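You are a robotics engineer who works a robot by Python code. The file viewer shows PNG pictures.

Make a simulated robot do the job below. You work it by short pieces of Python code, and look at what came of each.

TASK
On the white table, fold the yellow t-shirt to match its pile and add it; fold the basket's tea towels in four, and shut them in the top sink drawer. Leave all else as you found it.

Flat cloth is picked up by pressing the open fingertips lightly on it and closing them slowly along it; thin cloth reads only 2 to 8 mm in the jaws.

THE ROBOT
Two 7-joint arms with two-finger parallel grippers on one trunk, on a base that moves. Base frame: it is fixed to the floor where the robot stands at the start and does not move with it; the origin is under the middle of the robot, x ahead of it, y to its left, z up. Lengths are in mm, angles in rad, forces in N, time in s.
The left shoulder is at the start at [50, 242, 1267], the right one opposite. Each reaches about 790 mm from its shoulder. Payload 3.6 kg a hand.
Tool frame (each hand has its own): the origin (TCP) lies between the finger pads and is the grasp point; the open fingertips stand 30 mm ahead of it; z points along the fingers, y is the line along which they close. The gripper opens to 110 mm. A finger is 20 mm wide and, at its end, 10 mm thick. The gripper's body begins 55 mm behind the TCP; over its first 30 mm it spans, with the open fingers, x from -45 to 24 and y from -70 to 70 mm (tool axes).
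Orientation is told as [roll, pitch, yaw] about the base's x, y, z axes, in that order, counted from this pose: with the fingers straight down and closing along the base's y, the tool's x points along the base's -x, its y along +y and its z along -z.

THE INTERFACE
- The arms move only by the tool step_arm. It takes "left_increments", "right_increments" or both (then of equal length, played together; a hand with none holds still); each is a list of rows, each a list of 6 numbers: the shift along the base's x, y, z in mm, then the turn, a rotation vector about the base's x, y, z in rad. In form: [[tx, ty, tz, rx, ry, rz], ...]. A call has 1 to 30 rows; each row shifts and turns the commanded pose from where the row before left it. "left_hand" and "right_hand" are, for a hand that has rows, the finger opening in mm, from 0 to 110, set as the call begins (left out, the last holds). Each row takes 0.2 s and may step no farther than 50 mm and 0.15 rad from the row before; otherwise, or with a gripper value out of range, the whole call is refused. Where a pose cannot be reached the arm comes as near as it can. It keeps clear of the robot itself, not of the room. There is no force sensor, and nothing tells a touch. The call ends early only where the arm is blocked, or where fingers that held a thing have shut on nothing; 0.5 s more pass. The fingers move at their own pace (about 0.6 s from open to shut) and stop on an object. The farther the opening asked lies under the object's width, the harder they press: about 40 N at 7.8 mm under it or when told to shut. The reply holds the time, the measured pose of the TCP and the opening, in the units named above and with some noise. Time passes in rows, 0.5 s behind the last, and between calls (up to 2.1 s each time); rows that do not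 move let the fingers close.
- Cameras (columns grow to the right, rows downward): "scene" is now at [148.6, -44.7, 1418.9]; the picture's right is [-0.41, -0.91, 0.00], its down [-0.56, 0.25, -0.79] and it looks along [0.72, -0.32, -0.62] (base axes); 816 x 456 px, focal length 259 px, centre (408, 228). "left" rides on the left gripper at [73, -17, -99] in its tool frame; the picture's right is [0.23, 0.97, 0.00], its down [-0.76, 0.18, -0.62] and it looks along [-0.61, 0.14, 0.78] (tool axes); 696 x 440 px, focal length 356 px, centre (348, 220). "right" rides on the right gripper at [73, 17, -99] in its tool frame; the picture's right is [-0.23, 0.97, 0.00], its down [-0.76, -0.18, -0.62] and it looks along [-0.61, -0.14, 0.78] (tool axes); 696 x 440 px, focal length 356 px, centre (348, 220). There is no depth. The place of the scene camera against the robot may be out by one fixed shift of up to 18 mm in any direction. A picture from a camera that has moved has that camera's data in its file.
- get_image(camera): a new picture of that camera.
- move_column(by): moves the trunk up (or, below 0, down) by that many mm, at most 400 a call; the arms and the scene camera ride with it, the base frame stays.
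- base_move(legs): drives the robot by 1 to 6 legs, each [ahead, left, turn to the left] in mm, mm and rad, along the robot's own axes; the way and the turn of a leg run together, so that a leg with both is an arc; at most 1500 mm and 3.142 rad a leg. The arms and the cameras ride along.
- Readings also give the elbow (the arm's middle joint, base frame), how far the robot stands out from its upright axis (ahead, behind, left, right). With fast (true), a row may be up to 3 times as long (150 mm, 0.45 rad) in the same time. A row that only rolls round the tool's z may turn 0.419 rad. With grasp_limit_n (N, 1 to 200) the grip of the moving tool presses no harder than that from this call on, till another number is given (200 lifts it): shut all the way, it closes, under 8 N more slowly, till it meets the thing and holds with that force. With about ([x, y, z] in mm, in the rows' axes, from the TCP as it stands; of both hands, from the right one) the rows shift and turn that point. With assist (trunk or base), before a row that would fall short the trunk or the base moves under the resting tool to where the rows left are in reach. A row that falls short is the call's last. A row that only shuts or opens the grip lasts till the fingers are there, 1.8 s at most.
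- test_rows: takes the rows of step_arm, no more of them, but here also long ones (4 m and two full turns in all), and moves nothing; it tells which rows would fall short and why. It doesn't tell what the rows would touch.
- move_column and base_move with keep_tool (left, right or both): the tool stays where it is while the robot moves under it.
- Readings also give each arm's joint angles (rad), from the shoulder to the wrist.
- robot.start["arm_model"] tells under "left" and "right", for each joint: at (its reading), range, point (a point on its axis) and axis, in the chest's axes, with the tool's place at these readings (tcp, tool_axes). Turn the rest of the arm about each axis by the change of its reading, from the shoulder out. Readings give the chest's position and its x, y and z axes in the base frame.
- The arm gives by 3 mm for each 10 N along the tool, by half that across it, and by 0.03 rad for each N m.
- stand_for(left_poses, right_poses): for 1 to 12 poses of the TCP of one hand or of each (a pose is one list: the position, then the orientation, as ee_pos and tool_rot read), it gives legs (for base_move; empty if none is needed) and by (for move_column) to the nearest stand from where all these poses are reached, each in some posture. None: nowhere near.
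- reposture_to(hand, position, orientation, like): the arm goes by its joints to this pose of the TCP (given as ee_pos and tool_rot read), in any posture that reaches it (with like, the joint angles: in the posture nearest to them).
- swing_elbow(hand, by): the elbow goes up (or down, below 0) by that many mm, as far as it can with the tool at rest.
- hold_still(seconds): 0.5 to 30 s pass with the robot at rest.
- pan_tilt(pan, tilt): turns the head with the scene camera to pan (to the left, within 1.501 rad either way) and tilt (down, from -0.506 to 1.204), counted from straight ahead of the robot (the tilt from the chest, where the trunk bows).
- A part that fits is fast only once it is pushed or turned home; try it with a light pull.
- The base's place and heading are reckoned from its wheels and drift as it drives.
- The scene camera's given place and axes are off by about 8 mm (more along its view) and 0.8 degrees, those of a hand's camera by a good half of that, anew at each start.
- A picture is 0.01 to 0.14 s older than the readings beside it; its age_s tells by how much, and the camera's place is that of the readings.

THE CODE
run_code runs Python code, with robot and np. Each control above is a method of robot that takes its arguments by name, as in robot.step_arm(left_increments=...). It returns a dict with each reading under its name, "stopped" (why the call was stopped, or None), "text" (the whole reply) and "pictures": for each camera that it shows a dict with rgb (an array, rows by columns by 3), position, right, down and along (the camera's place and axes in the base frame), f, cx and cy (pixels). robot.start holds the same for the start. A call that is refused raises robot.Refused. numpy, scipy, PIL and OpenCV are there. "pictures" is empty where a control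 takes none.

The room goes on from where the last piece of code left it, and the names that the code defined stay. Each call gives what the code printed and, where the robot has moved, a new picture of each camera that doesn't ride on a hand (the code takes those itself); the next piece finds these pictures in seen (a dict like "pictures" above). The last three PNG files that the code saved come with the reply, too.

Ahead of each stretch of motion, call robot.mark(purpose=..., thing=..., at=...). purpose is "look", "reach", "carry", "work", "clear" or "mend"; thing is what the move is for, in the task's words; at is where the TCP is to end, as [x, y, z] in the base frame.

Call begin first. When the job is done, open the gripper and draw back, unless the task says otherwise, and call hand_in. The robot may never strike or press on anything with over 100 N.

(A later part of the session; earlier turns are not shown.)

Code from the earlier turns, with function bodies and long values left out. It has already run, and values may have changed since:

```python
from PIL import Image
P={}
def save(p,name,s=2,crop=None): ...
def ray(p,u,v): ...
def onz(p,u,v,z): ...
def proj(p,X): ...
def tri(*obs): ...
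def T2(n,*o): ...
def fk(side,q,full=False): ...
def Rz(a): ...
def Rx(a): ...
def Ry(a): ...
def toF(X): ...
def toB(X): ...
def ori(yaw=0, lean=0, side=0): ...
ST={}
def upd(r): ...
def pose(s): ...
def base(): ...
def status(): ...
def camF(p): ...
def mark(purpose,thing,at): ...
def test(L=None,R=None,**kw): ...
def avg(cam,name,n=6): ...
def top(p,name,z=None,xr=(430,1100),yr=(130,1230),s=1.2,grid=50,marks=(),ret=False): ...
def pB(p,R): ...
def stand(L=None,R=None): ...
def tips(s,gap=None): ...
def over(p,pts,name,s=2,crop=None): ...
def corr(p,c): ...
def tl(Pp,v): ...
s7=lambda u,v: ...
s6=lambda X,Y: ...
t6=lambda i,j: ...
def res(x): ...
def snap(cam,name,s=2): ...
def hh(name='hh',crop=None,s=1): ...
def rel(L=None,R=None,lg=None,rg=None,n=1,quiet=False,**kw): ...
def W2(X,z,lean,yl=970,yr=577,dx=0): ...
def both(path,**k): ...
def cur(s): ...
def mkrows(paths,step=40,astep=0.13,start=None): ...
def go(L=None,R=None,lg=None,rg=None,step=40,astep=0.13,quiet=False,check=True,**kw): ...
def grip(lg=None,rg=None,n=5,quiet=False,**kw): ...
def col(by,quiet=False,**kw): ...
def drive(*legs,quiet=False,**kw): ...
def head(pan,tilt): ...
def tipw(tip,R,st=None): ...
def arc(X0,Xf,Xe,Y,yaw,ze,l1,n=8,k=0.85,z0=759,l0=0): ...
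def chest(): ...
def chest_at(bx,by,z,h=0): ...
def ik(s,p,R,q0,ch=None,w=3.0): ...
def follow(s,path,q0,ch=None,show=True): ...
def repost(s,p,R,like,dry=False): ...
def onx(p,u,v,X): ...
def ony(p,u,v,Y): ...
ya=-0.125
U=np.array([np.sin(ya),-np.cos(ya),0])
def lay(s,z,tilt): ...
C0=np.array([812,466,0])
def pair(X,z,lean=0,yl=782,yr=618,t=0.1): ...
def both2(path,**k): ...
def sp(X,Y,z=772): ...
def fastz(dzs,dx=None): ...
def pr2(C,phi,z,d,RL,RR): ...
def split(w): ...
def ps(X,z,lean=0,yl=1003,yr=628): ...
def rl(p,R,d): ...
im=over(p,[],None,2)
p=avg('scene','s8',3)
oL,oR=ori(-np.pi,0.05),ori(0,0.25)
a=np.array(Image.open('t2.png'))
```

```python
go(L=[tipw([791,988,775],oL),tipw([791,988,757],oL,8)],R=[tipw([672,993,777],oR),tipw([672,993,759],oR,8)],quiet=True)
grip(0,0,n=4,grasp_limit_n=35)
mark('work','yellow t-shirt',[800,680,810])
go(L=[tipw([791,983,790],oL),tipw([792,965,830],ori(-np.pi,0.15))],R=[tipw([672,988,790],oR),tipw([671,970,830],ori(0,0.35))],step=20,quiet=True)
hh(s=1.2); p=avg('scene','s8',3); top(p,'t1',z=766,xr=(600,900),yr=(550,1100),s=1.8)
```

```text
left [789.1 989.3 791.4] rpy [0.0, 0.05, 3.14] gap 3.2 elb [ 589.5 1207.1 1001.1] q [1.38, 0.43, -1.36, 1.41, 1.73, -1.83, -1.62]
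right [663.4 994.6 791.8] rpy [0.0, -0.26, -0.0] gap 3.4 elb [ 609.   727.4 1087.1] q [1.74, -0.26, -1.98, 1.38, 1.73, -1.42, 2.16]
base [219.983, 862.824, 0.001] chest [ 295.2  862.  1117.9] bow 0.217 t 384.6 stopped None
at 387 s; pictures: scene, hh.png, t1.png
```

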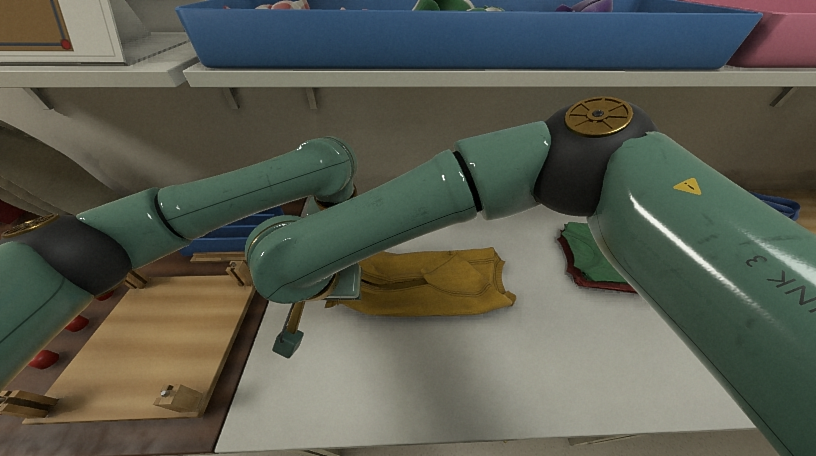

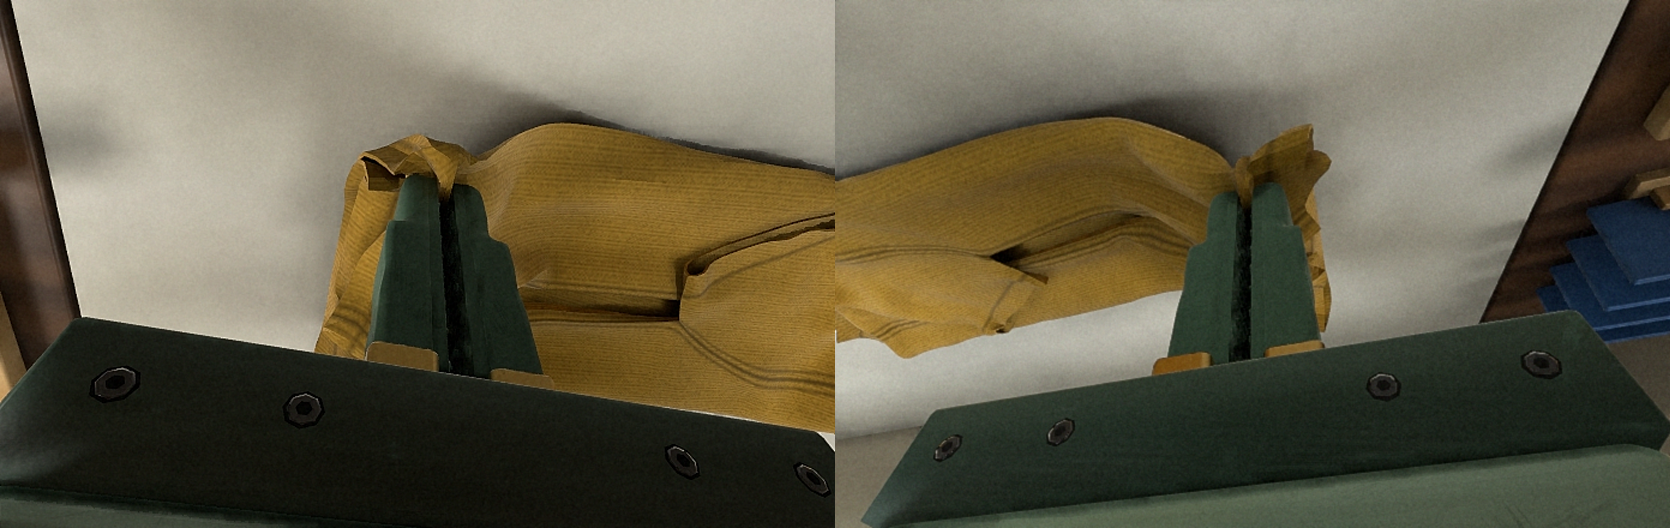

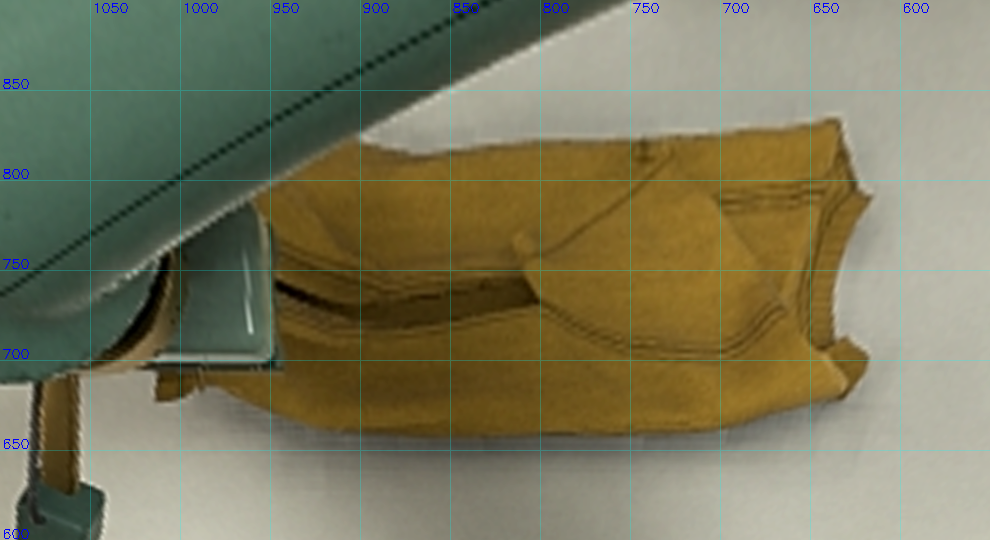

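```python
def nf(Y,z,dx=0,l=0.2,t=0): return tipw([792+dx,Y,z],ori(-np.pi,0.05+l,t)),tipw([671+dx,Y+4,z],ori(0,0.25+l,t))
go(**split([nf(935,868,2)]),step=20,quiet=True)
drive([0,-190,0],quiet=True); status()
go(**split([nf(735,862,11,0.18,0.1),nf(705,828,14,0.12,0.2),nf(690,800,15,0.05,0.3),nf(686,786,15,0.0,0.35)]),step=20)
hh(s=1.2); p=avg('scene','s8',3); top(p,'t1',z=775,xr=(600,900),yr=(550,950),s=2.5)
```

```text
left [787.3 737.6 896.8] rpy [0.0, 0.24, -3.14] gap 3.2 elb [ 611.5  997.2 1054. ] q [1.57, 0.38, -1.38, 1.62, 1.78, -1.95, -1.32]
right [660.  741.8 894.7] rpy [0.01, -0.45, -0.0] gap 3.2 elb [ 614.6  481.3 1183.2] q [2.05, -0.1, -1.94, 1.82, 1.74, -1.53, 2.44]
base [214.145, 666.334, -0.004] chest [ 297.1  664.2 1117.7] bow 0.219 t 389.6 stopped None
left [805.1 677.8 813.9] rpy [-0.35, 0.05, -3.14] gap 3.1 elb [ 610.4  832.  1037. ] q [1.53, -0.15, -1.54, 0.8, 1.82, -2.1, -1.44]
right [679.3 681.9 813.1] rpy [0.35, -0.25, -0.0] gap 3.2 elb [ 616.1  345.8 1083.9] q [1.72, 0.34, -1.92, 1.92, 1.35, -1.08, 2.01]
base [217.626, 667.619, 0.001] chest [ 296.7  667.3 1117.7] bow 0.219 t 391.8 stopped None
at 392 s; pictures: scene, hh.png, t1.png
```

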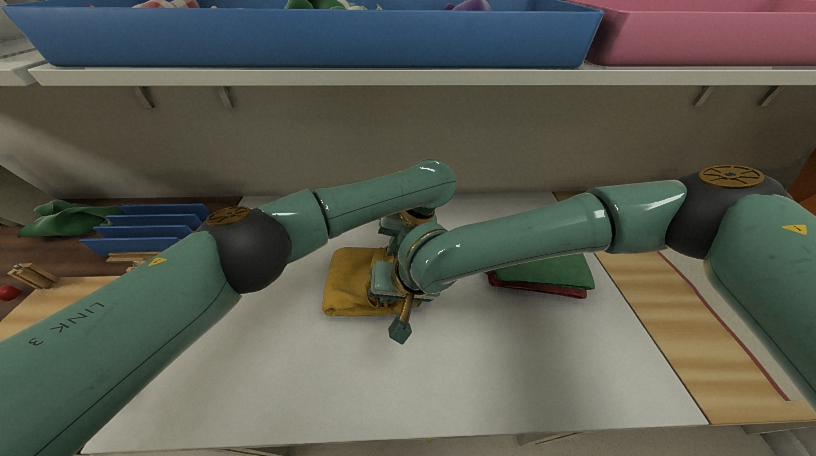

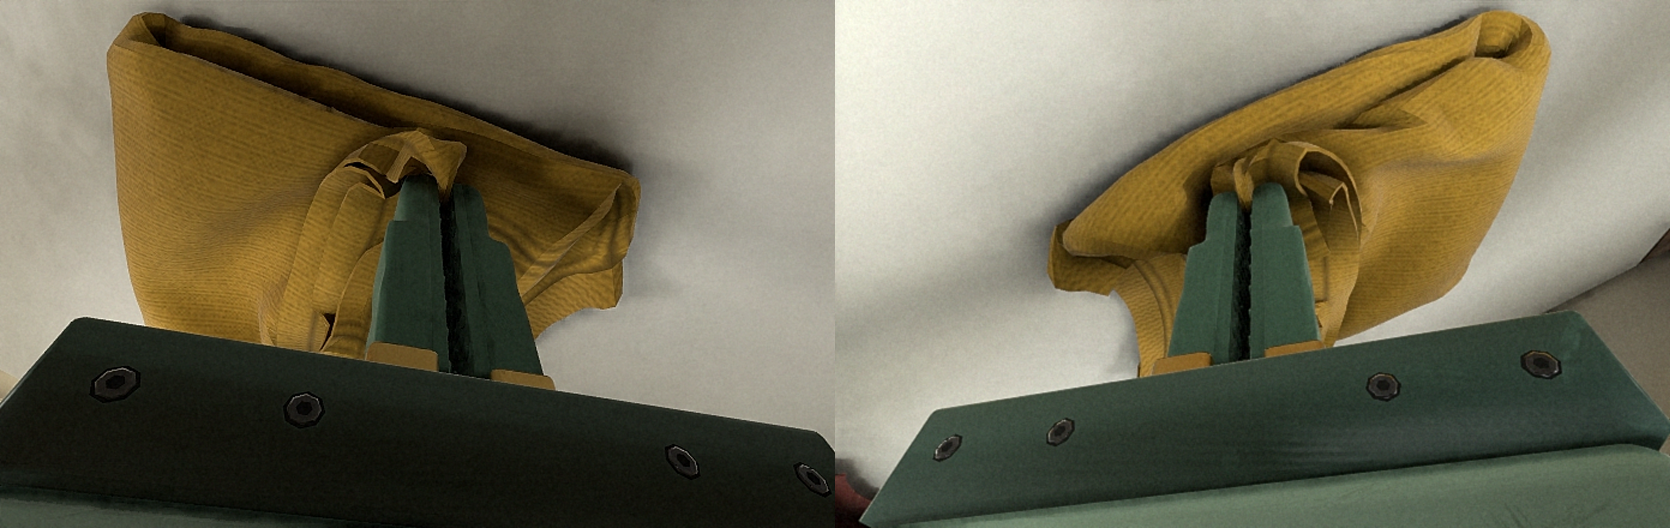

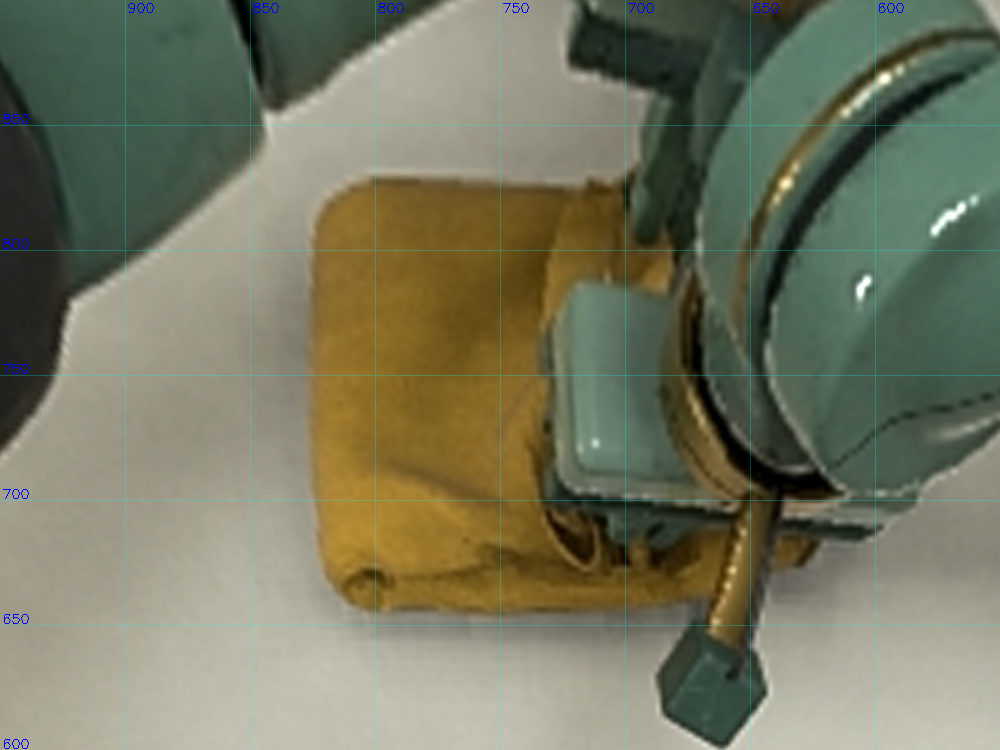

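```python
go(**split([nf(686,787,15,0,0.35),nf(685,789,15,0,0.35),nf(680,793,15,0,0.33),nf(668,800,15,0,0.3),nf(672,840,15,0,0.15),nf(760,835,13,0,0)]),lg=28,rg=28,step=25)
hh(s=1.2); p=avg('scene','s8',3); top(p,'t1',z=775,xr=(600,900),yr=(550,950),s=2.5)
```

```text
left [803.  763.2 864.5] rpy [0.0, 0.05, -3.14] gap 28.1 elb [ 610.5  987.  1036.9] q [1.51, 0.35, -1.32, 1.38, 1.9, -2.0, -1.49]
right [676.6 766.4 864.3] rpy [-0.0, -0.25, -0.0] gap 28.2 elb [ 617.8  495.8 1151. ] q [1.94, -0.14, -1.93, 1.56, 1.89, -1.45, 2.15]
base [217.626, 667.619, 0.001] chest [ 296.9  667.6 1117.7] bow 0.219 t 394.5 stopped None
at 394 s; pictures: scene, hh.png, t1.png
```

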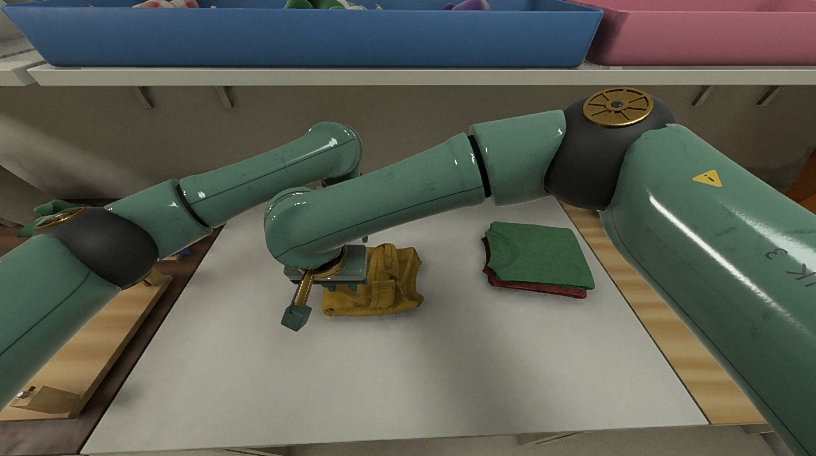

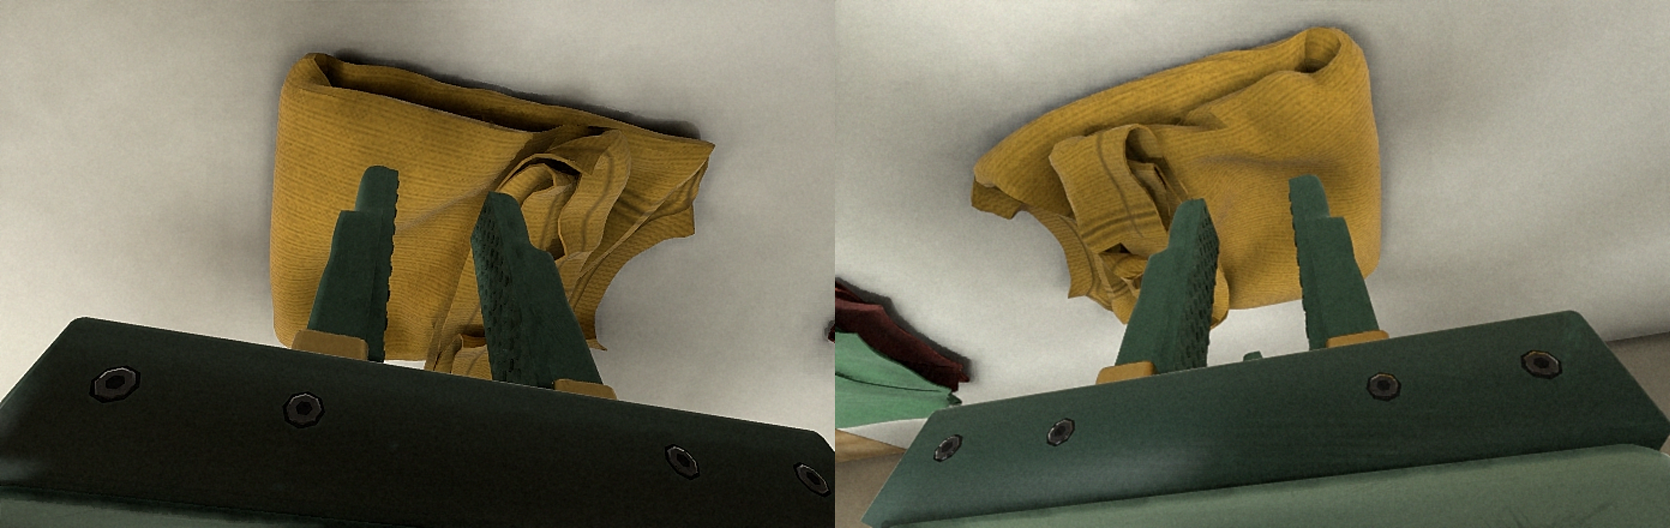

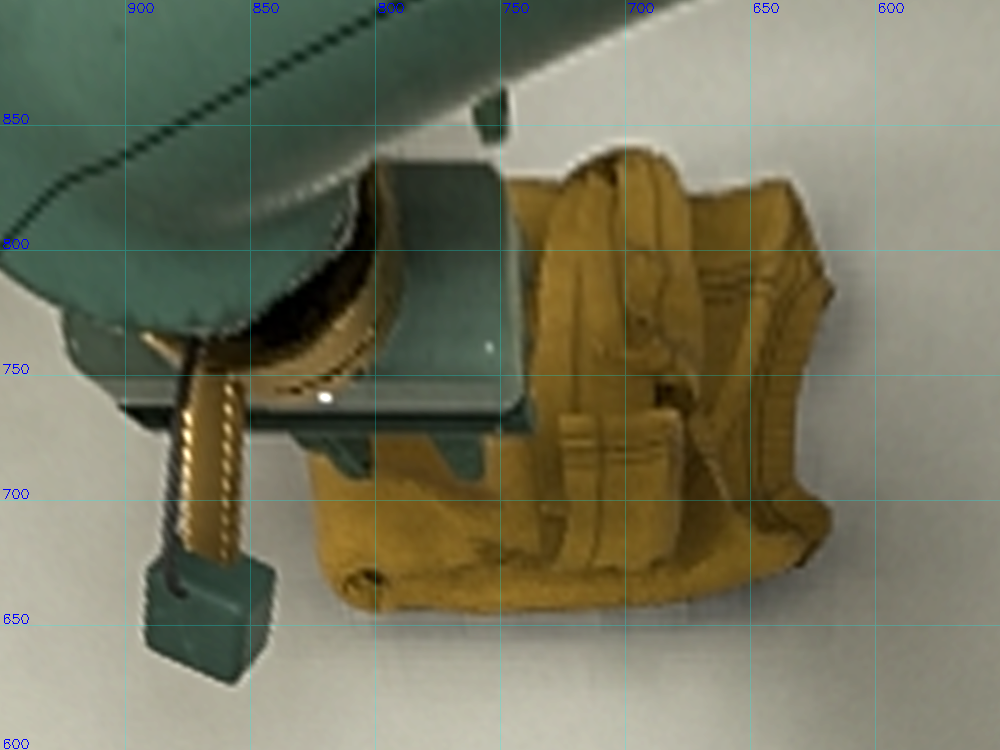

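```python
oL,oR=ori(-np.pi/2,0,-0.5),ori(np.pi/2,0,0.3)
go(L=[tipw([790,850,835],ori(-2.3,0.03,-0.25)),tipw([745,815,815],oL)],R=[tipw([690,700,845],ori(0.8,0.15,0.15)),tipw([745,745,830],oR)],lg=60,rg=66,quiet=True)
go(L=[tipw([745,803,785],oL),tipw([745,803,766],oL,8)],R=[tipw([745,750,820],oR),tipw([745,752,805],oR,8)])
go(R=[tipw([745,752,779],oR,8),tipw([746,700,780],oR,12),tipw([747,625,776],oR,12),tipw([747,610,800],oR,15),tipw([740,570,835],oR)])
hh(s=1.2); p=avg('scene','s8',3); top(p,'t1',z=778,xr=(600,900),yr=(550,950),s=2.5)
```

```text
left [745.5 820.8 795.4] rpy [0.01, -0.5, -1.57] gap 60.0 elb [ 530.4 1103.8  992.9] q [1.23, 0.76, -1.26, 1.63, 1.92, -1.36, -0.45]
right [744.9 745.9 833.7] rpy [-0.0, -0.3, 1.57] gap 66.1 elb [ 621.   430.8 1049.9] q [1.58, 0.07, -1.6, 1.29, 1.9, -1.41, 0.03]
base [217.626, 667.619, 0.001] chest [ 296.2  667.4 1118.2] bow 0.218 t 398.9 stopped None
left [745.5 820.9 795.4] rpy [0.0, -0.5, -1.57] gap 60.0 elb [ 530.4 1104.   992.1] q [1.23, 0.76, -1.26, 1.63, 1.92, -1.36, -0.45]
right [740.1 563.5 863.9] rpy [-0.0, -0.3, 1.57] gap 66.1 elb [ 581.6  266.6 1071.9] q [1.63, 0.62, -1.57, 1.71, 2.0, -1.46, -0.09]
base [217.626, 667.619, 0.001] chest [ 296.4  667.4 1117.7] bow 0.218 t 403.3 stopped None
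at 403 s; pictures: scene, hh.png, t1.png
```

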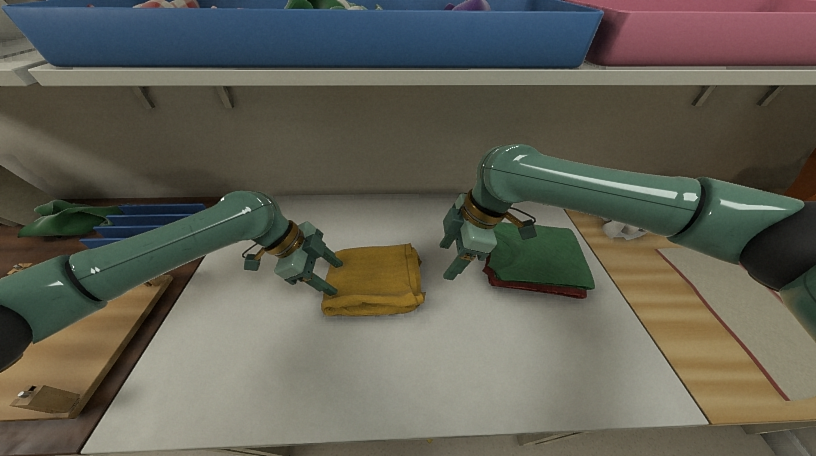

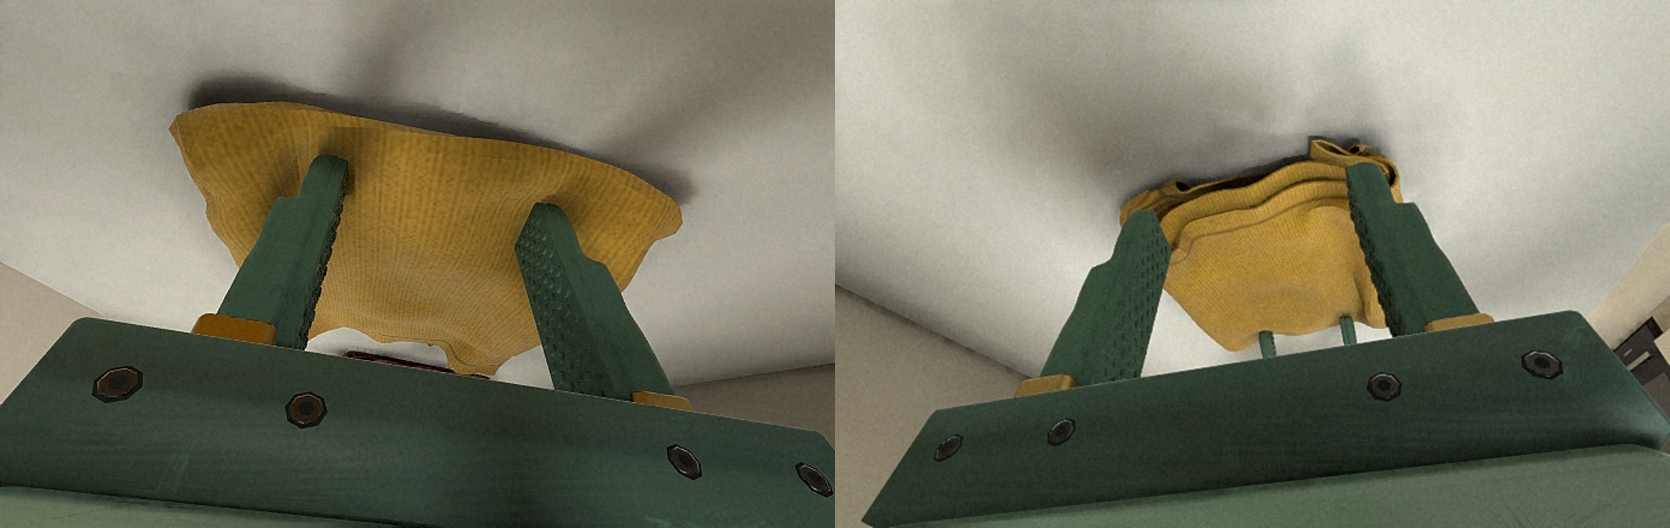

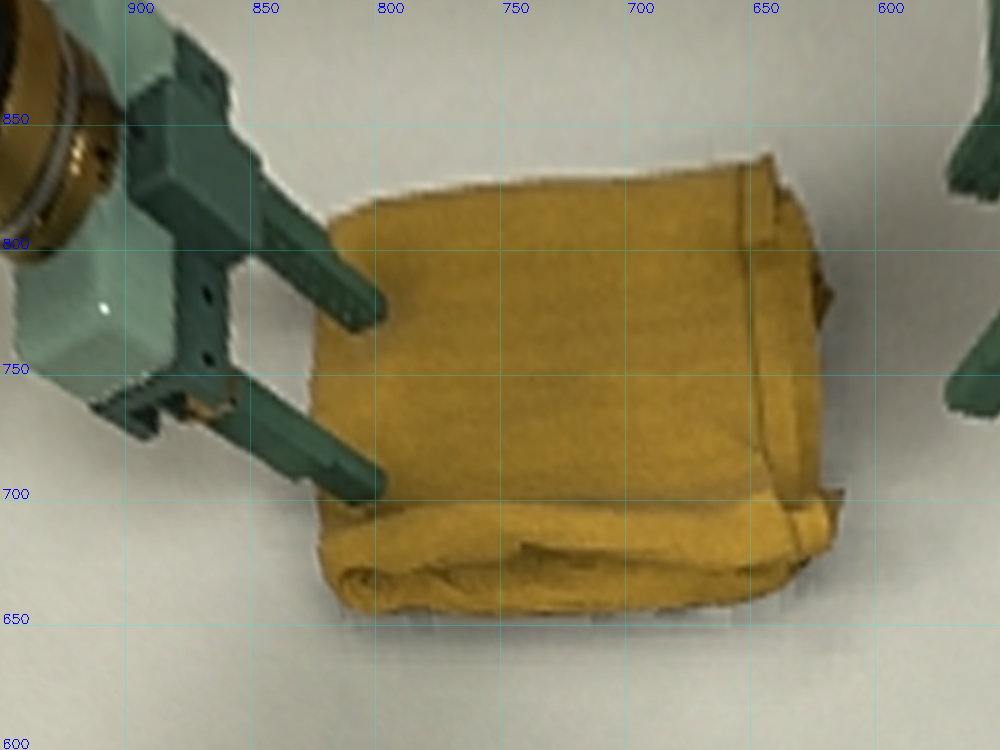

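```python
status()
import inspect
p=snap('scene','sc_a',2)
top(p,'top_a',762,(480,1040),(180,1120),1.2)
```

```text
left [745.5 820.9 795.4] rpy [0.0, -0.5, -1.57] gap 60.0 elb [ 530.4 1104.   992.1] q [1.23, 0.76, -1.26, 1.63, 1.92, -1.36, -0.45]
right [740.1 563.5 863.9] rpy [-0.0, -0.3, 1.57] gap 66.1 elb [ 581.6  266.6 1071.9] q [1.63, 0.62, -1.57, 1.71, 2.0, -1.46, -0.09]
base [217.626, 667.619, 0.001] chest [ 296.4  667.4 1117.7] bow 0.218 t 403.3 stopped None
at 403 s; pictures: sc_a.png, top_a.png
```

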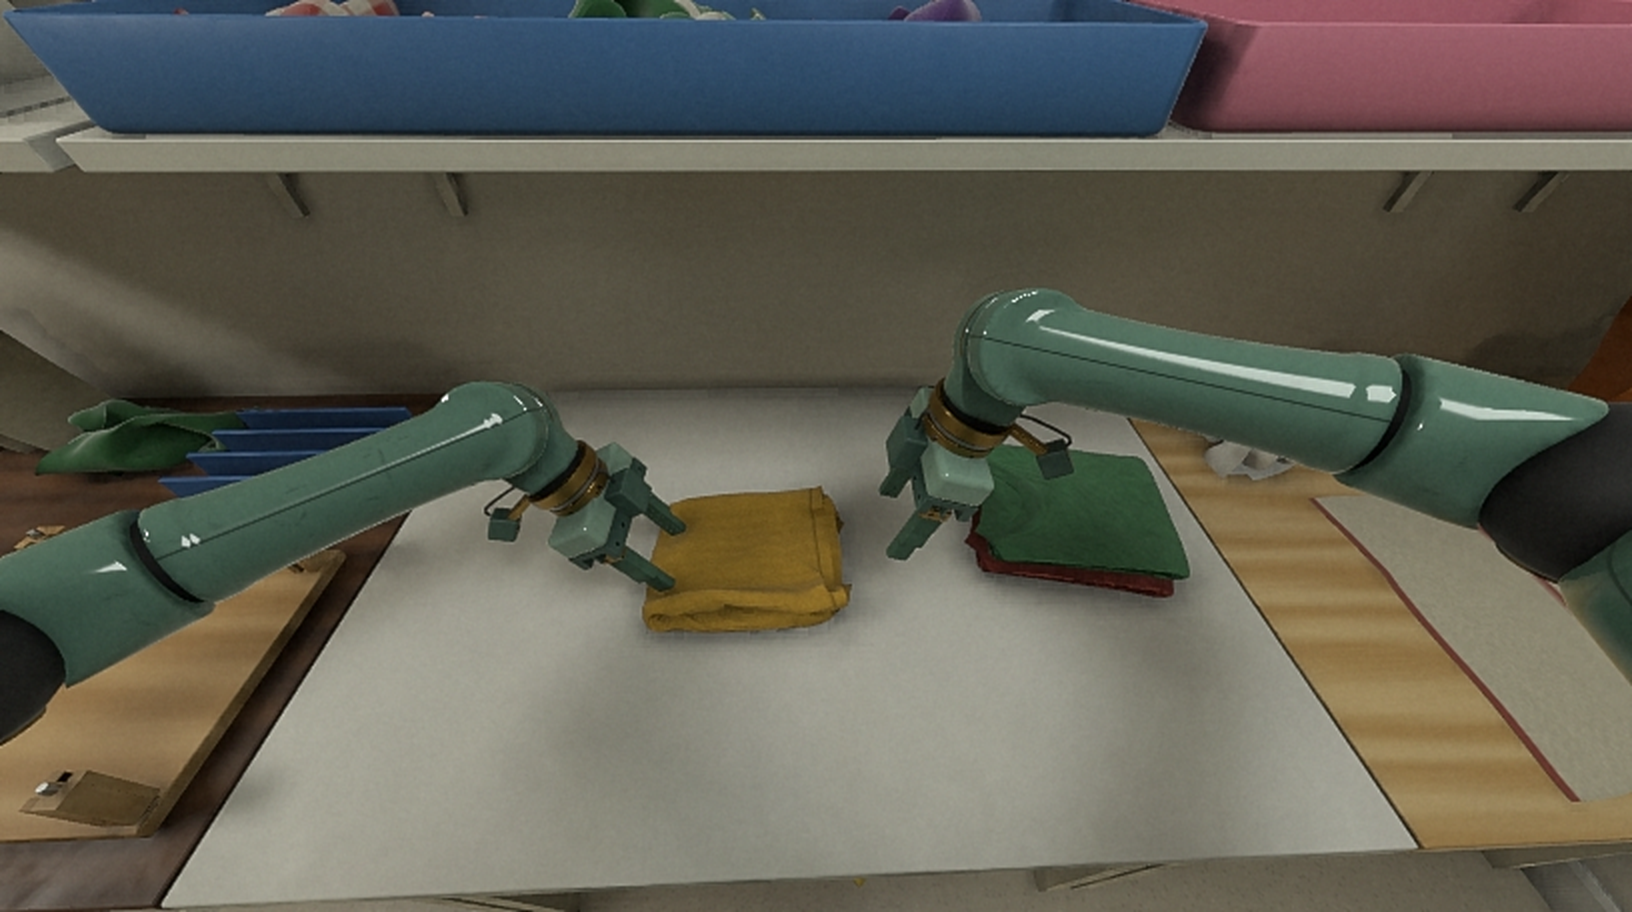

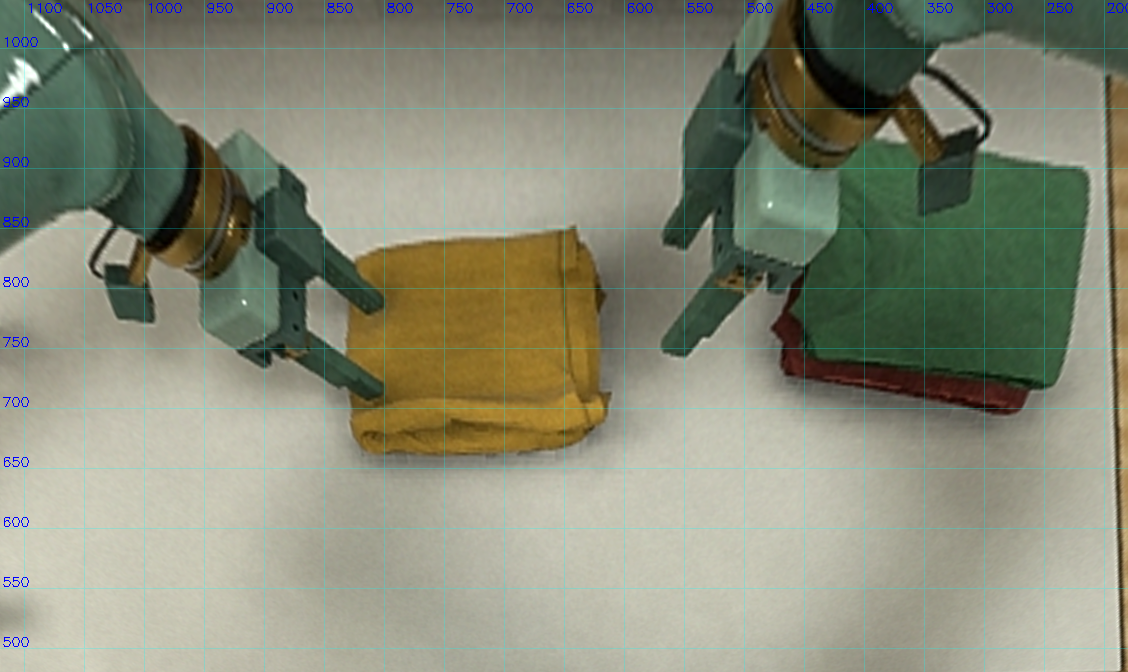

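```python
p=avg('scene','sc_a',6)
save(p,'sc_a',6,(300,220,460,340))
hh(s=1.3)
print(p['position'])
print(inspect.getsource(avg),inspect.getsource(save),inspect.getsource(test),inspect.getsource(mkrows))
```

```text
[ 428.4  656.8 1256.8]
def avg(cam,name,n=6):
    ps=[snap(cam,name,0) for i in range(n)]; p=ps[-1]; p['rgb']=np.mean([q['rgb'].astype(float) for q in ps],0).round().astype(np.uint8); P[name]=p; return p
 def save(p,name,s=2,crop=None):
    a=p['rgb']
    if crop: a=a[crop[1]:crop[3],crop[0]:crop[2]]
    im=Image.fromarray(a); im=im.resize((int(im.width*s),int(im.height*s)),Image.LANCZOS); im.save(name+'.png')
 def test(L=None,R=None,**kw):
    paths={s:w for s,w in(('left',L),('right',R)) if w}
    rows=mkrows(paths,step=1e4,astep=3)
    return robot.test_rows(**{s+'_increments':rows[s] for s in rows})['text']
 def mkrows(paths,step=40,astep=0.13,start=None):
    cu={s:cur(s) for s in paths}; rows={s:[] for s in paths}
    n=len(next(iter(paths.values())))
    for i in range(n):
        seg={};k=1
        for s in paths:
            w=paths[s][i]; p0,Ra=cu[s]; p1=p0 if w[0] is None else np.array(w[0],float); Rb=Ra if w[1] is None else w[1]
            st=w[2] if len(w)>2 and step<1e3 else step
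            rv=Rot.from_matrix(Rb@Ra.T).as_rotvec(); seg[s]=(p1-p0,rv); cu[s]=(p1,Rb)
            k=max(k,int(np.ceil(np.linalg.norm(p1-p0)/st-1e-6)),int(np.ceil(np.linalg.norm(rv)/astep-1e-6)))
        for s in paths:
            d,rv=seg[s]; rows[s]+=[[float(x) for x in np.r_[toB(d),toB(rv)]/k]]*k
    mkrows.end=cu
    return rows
at 403 s; pictures: sc_a.png, hh.png
```

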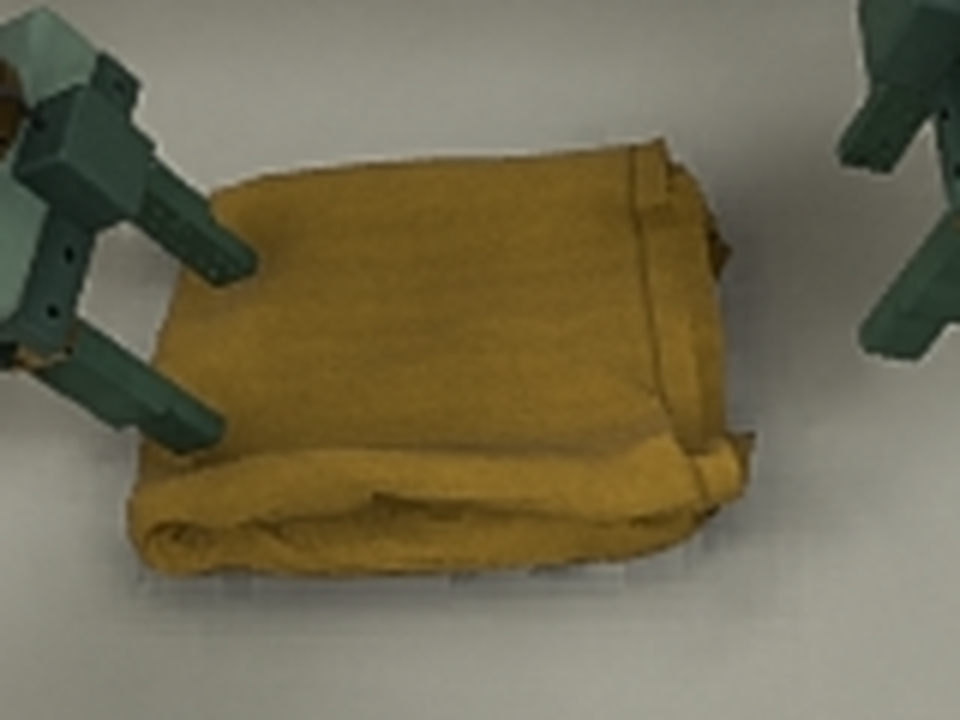

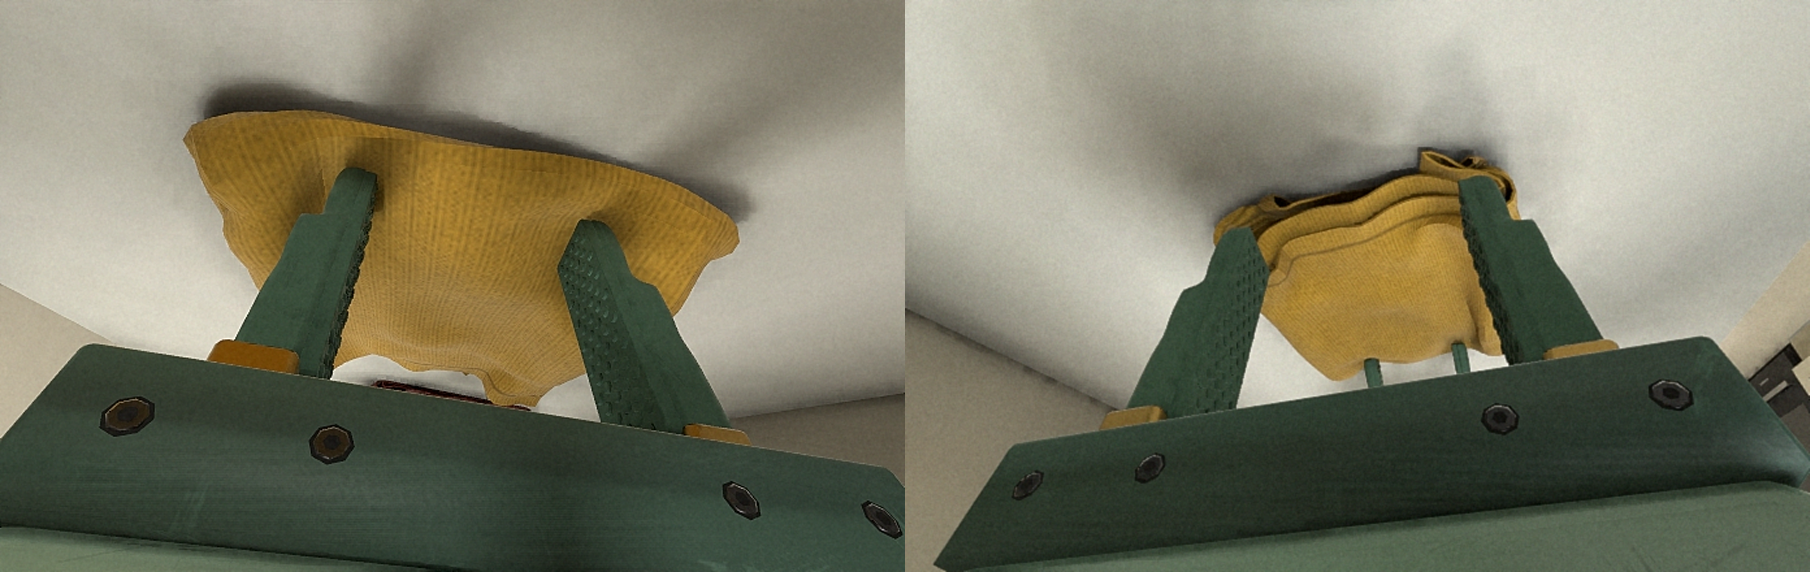

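```python
pl=P['hl']
for u,v in[(186,135),(205,118),(300,112),(420,132),(560,152),(670,180),(735,228),(738,248)]:
    print((u,v),onz(pl,u/1.3,v/1.3,766).round(),onz(pl,u/1.3,v/1.3,772).round())
top(pl,'top_l',768,(620,880),(700,880),3,grid=20)
print(C0,U,ya)
def nf2(c,z,psi=0,d=60,ln=0.25,lf=0.05,sn=0,sf=0):
    # left = near, right = far; c = centre of the crest, psi = turn of the crest about z
    W=Rz(psi)@np.array([1.,0,0]); c=np.array([c[0],c[1],z],float)
    return tipw(c-W*d,Rz(psi)@ori(0,ln,sn)),tipw(c+W*d,Rz(psi)@ori(np.pi,lf,sf))
Lw,Rw=nf2((738,812),790)
print(test([tipw([735,815,830],ori(-np.pi/2,0,-0.4)),tipw([690,815,830],ori(-0.6,0.15,-0.1)),Lw],[tipw([750,600,840],ori(np.pi/2,0,0.3)),tipw([790,690,835],ori(2.5,0.05,0.1)),Rw]))
```

```text
(186, 135) [666. 817. 766.] [671. 826. 772.]
(205, 118) [673. 826. 766.] [677. 833. 772.]
(300, 112) [697. 835. 766.] [699. 843. 772.]
(420, 132) [724. 838. 766.] [724. 845. 772.]
(560, 152) [758. 842. 766.] [755. 849. 772.]
(670, 180) [787. 841. 766.] [782. 848. 772.]
(735, 228) [816. 828. 766.] [809. 836. 772.]
(738, 248) [825. 820. 766.] [817. 828. 772.]
[812 466   0] [-0.1 -1.   0. ] -0.125
right hand would fall short: row 3 (row 3: joint 2 at its end (1 is at the shoulder); short by 31.0 mm and 0.14 rad; the last pose is in reach with the trunk moved by -200.0 mm; with assist the robot looks for a place from which the rows are in reach)
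at 403 s; pictures: scene, top_l.png
```

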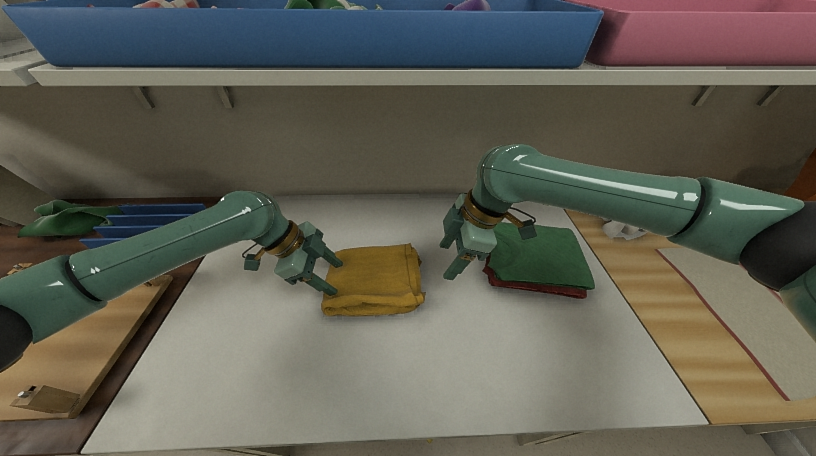

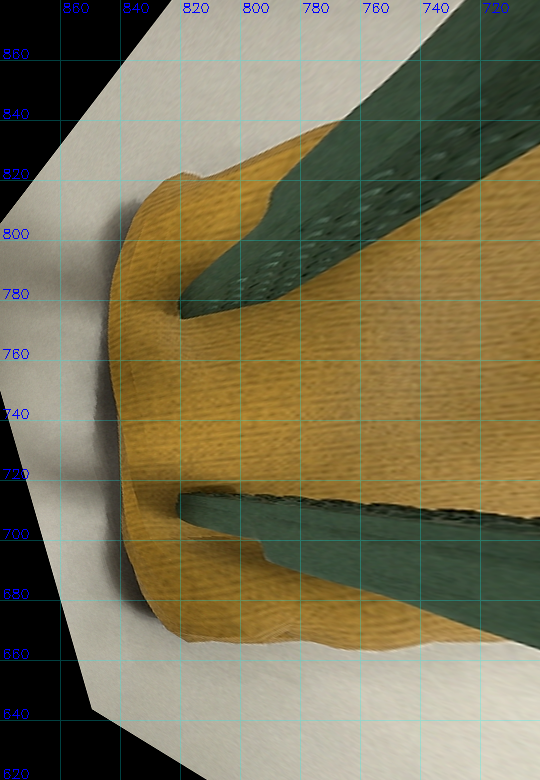

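```python
qL=np.array(ST['left_joint angles']);qR=np.array(ST['right_joint angles'])
for by in (760,820):
    print('base',by)
    ch=chest_at(217.6,by,1118)
    Lw,Rw=nf2((740,815),757)
    Lh,Rh=nf2((700,740),1010,ln=0.25,lf=0.3,sn=0.2,sf=0.9)
    oL=follow('left',[tipw([690,815,830],ori(-0.6,0.15,-0.1)),Lw,Lh],qL,ch)
    oR=follow('right',[tipw([790,740,835],ori(2.5,0.05,0.1)),Rw,Rh],qR,ch)
for by in (360,420,480):
    print('lay base',by)
    ch=chest_at(217.6,by,1118)
    ws=[nf2((C0+U*s)[:2],z,ya,ln=ln,lf=lf,sn=sn,sf=sf) for s,z,ln,lf,sn,sf in[(-30,1020,0.3,0.2,0.4,1.4),(60,955,0.3,0.2,0.4,1.2),(140,875,0.3,0.2,0.5,0.9),(203,808,0.3,0.2,0.6,0.8)]]
    follow('left',[w[0] for w in ws],oL[-1][0],ch)
    follow('right',[w[1] for w in ws],oR[-1][0],ch)
```

```text
base 760
[686. 818. 860.] err 0 [1.59, 0.48, -1.57, 1.94, 1.77, -1.73, 1.4] elb [ 598. 1120. 1057.] wr [ 657.  837. 1046.]
[673. 815. 786.] err 0 [1.46, 0.41, -1.69, 1.92, 1.49, -1.74, 2.12] elb [ 594. 1099. 1015.] wr [626. 815. 970.]
[ 633.  734. 1038.] err 0 [2.21, 0.04, -1.62, 1.78, 2.47, -2.08, 2.44] elb [ 599.  985. 1241.] wr [ 587.  696. 1219.]
[789. 737. 865.] err 0 [1.64, 0.23, -1.55, 1.32, 1.96, -1.7, -0.89] elb [ 621.  476. 1070.] wr [ 779.  718. 1054.]
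[799. 815. 787.] err 0 [1.51, -0.16, -1.57, 0.78, 1.8, -1.65, -1.67] elb [ 605.  598. 1030.] wr [789. 815. 977.]
[ 754.  717. 1028.] err 0 [1.43, 0.66, -1.01, 1.84, 1.97, -1.24, -1.9] elb [ 564.  347. 1037.] wr [ 720.  568. 1141.]
base 820
[686. 818. 860.] err 0 [1.61, 0.29, -1.59, 1.81, 1.77, -1.73, 1.46] elb [ 616. 1123. 1059.] wr [ 657.  837. 1046.]
[673. 815. 786.] err 0 [1.5, 0.21, -1.73, 1.78, 1.53, -1.73, 2.18] elb [ 610. 1100. 1021.] wr [626. 815. 970.]
[ 633.  734. 1038.] err 0 [2.2, -0.15, -1.61, 1.56, 2.48, -2.11, 2.43] elb [ 592.  985. 1234.] wr [ 587.  696. 1219.]
[789. 737. 865.] err 0 [1.63, 0.4, -1.53, 1.44, 1.96, -1.7, -0.94] elb [ 609.  484. 1069.] wr [ 779.  718. 1054.]
[799. 815. 787.] err 0 [1.5, 0.06, -1.56, 1.05, 1.79, -1.68, -1.62] elb [ 614.  590. 1026.] wr [789. 815. 977.]
[ 754.  717. 1028.] err 0 [1.39, 0.81, -0.96, 1.85, 2.12, -1.27, -2.03] elb [ 534.  369. 1040.] wr [ 720.  568. 1141.]
lay base 360
[ 747.  493. 1046.] err 0 [2.12, 0.41, -1.66, 1.78, 2.32, -2.32, 2.08] elb [ 595.  700. 1209.] wr [ 686.  426. 1214.]
[735. 403. 981.] err 0 [2.0, 0.15, -1.7, 1.65, 2.21, -2.25, 2.2] elb [ 620.  619. 1176.] wr [ 675.  336. 1149.]
[726. 321. 900.] err 0 [1.84, -0.19, -1.81, 1.32, 2.12, -2.24, 2.25] elb [ 614.  515. 1122.] wr [ 665.  237. 1059.]
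[718. 256. 832.] err 17 [1.43, -0.4, -1.58, 0.97, 1.75, -2.51, 2.26] elb [ 572.  453. 1018.] wr [651. 176. 987.]
[ 871.  459. 1025.] err 0 [1.34, 0.07, -0.81, 1.01, 2.14, -1.02, -2.54] elb [604. 119. 996.] wr [ 841.  274. 1057.]
[858. 372. 966.] err 0 [1.27, 0.32, -0.89, 1.24, 2.08, -1.08, -2.4] elb [585.  41. 979.] wr [ 823.  198. 1033.]
[847. 297. 893.] err 0 [1.25, 0.5, -1.01, 1.35, 1.94, -1.15, -2.26] elb [567.  -9. 981.] wr [ 806.  152. 1009.]
[839. 236. 828.] err 0 [1.16, 0.59, -1.01, 1.33, 1.92, -1.15, -2.37] elb [543. -35. 965.] wr [796. 104. 958.]
lay base 420
[ 747.  493. 1046.] err 0 [2.13, 0.23, -1.67, 1.64, 2.35, -2.3, 2.12] elb [ 607.  704. 1216.] wr [ 686.  426. 1214.]
[735. 403. 981.] err 0 [2.0, -0.05, -1.71, 1.45, 2.23, -2.24, 2.19] elb [ 618.  619. 1175.] wr [ 675.  336. 1149.]
[726. 321. 900.] err 0 [1.76, -0.4, -1.74, 1.0, 2.07, -2.31, 2.18] elb [ 589.  514. 1100.] wr [ 665.  237. 1059.]
[718. 256. 832.] err 59 [1.44, -0.4, -1.57, 1.04, 1.63, -2.32, 2.17] elb [ 573.  513. 1021.] wr [636. 232. 998.]
[ 871.  459. 1025.] err 0 [1.31, 0.21, -0.79, 1.12, 2.22, -1.09, -2.52] elb [597. 134. 989.] wr [ 841.  274. 1057.]
[858. 372. 966.] err 0 [1.24, 0.44, -0.84, 1.28, 2.19, -1.17, -2.44] elb [572.  64. 978.] wr [ 823.  198. 1033.]
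[847. 297. 893.] err 0 [1.22, 0.61, -0.95, 1.36, 2.05, -1.23, -2.35] elb [549.  20. 982.] wr [ 806.  152. 1009.]
[839. 236. 828.] err 0 [1.12, 0.68, -0.94, 1.3, 2.04, -1.23, -2.48] elb [526.   0. 969.] wr [796. 104. 958.]
lay base 480
[ 747.  493. 1046.] err 0 [2.13, 0.04, -1.67, 1.46, 2.37, -2.3, 2.13] elb [ 609.  705. 1217.] wr [ 686.  426. 1214.]
[735. 403. 981.] err 0 [1.99, -0.25, -1.71, 1.19, 2.23, -2.24, 2.13] elb [ 603.  616. 1169.] wr [ 675.  336. 1149.]
[726. 321. 900.] err 41 [1.65, -0.4, -1.57, 1.05, 1.86, -2.31, 2.16] elb [ 587.  573. 1077.] wr [ 650.  291. 1068.]
[718. 256. 832.] err 102 [1.45, -0.4, -1.57, 1.08, 1.52, -2.13, 2.07] elb [ 574.  573. 1023.] wr [ 626.  289. 1005.]
[ 871.  459. 1025.] err 0 [1.28, 0.34, -0.75, 1.18, 2.32, -1.18, -2.52] elb [587. 155. 986.] wr [ 841.  274. 1057.]
[858. 372. 966.] err 0 [1.21, 0.55, -0.79, 1.27, 2.31, -1.27, -2.49] elb [558.  94. 981.] wr [ 823.  198. 1033.]
[847. 297. 893.] err 0 [1.19, 0.69, -0.88, 1.31, 2.16, -1.33, -2.44] elb [534.  56. 985.] wr [ 806.  152. 1009.]
[839. 236. 828.] err 0 [1.1, 0.75, -0.87, 1.22, 2.15, -1.34, -2.59] elb [514.  43. 973.] wr [796. 104. 958.]
at 403 s; pictures: none, as the robot has not moved
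```

```python
mark('reach','yellow t-shirt (corners of its fold)',[743,813,788])
Lw,Rw=nf2((743,813),805,sn=-0.08,sf=-0.08)
Rw0=(Rw[0]+[0,-100,0],Rw[1])
go(L=[tipw([742,806,815],ori(-np.pi/2,0,-0.45)),tipw([705,812,820],ori(-0.7,0.15,-0.2)),Lw],
   R=[tipw([750,600,835],ori(1.75,0,0.25)),tipw([785,660,825],ori(2.5,0.05,0.1)),Rw0],lg=42,rg=42,quiet=True)
drive([0,100,0],keep_tool='left')
hh(s=1.3)
```

```text
left [676.4 819.2 833.7] rpy [-0.08, -0.25, 0.01] gap 41.5 elb [ 599.2 1120.4 1037. ] q [1.52, 0.46, -1.61, 2.02, 1.58, -1.76, 2.13]
right [802.4 818.  834.9] rpy [0.08, 0.05, -3.14] gap 42.2 elb [ 611.5  609.  1056. ] q [1.59, -0.18, -1.54, 0.81, 1.89, -1.84, -1.56]
base [218.645, 770.837, -0.001] chest [ 297.3  767.9 1118.1] bow 0.218 t 409.4 stopped None
at 409 s; pictures: scene, hh.png
```

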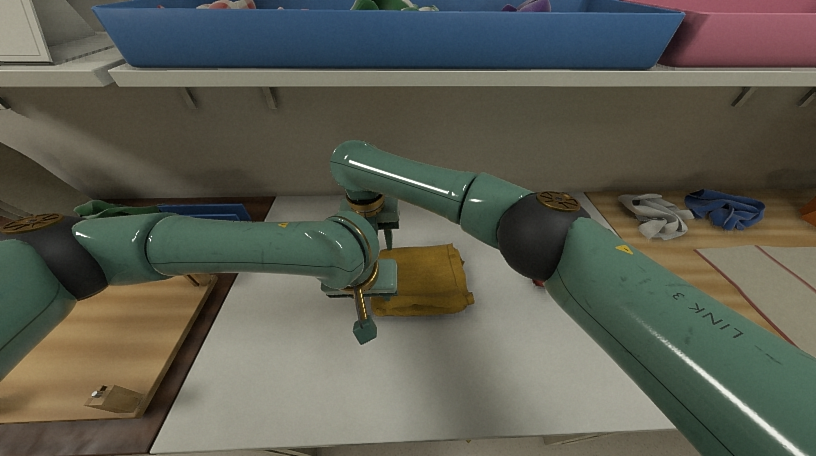

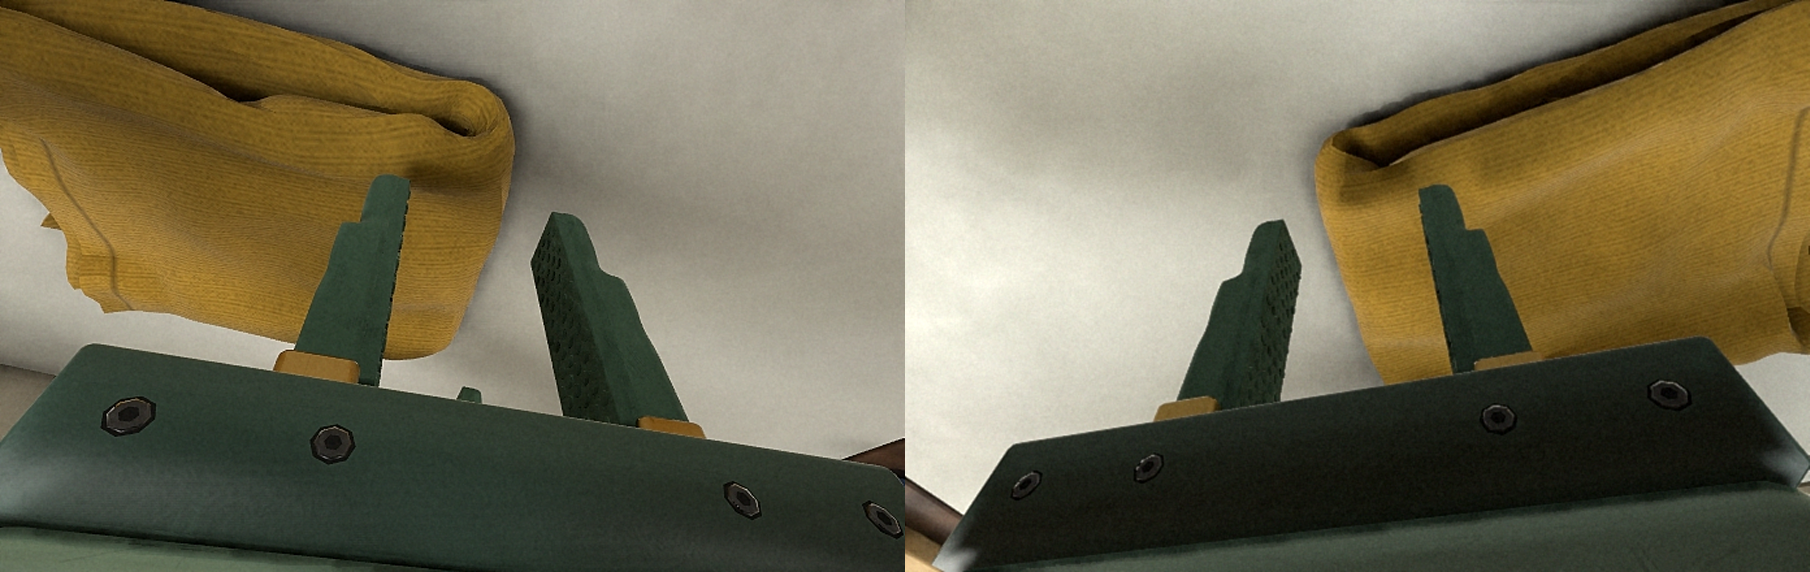

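```python
a=top(P['hl'],'x',768,(620,880),(700,880),3,ret=True); 
top(P['hl'],'top_l',768,(620,880),(700,880),3,grid=20)
top(P['hr'],'top_r',768,(620,880),(700,880),3,grid=20)
im=np.hstack([np.array(Image.open('top_l.png')),np.array(Image.open('top_r.png'))]); Image.fromarray(im).save('both.png')
import os; os.remove('top_l.png'); os.remove('top_r.png')
print(tips('left'),tips('right'))
```

```text
[array([693.3, 796.3, 808.8]), array([673.9, 796.2, 803.8]), array([693.2, 786.4, 809.5]), array([673.8, 786.3, 804.5]), array([693.9, 837.7, 805.7]), array([674.5, 837.6, 800.7]), array([694. , 847.7, 805. ]), array([674.6, 847.6, 799.9])] [array([793.8, 836.6, 802.9]), array([813.8, 836.7, 803.8]), array([793.8, 846.6, 802.1]), array([813.8, 846.6, 803. ]), array([793.7, 794.6, 806.2]), array([813.6, 794.6, 807.1]), array([793.6, 784.6, 807. ]), array([813.6, 784.6, 807.9])]
at 409 s; pictures: both.png
```

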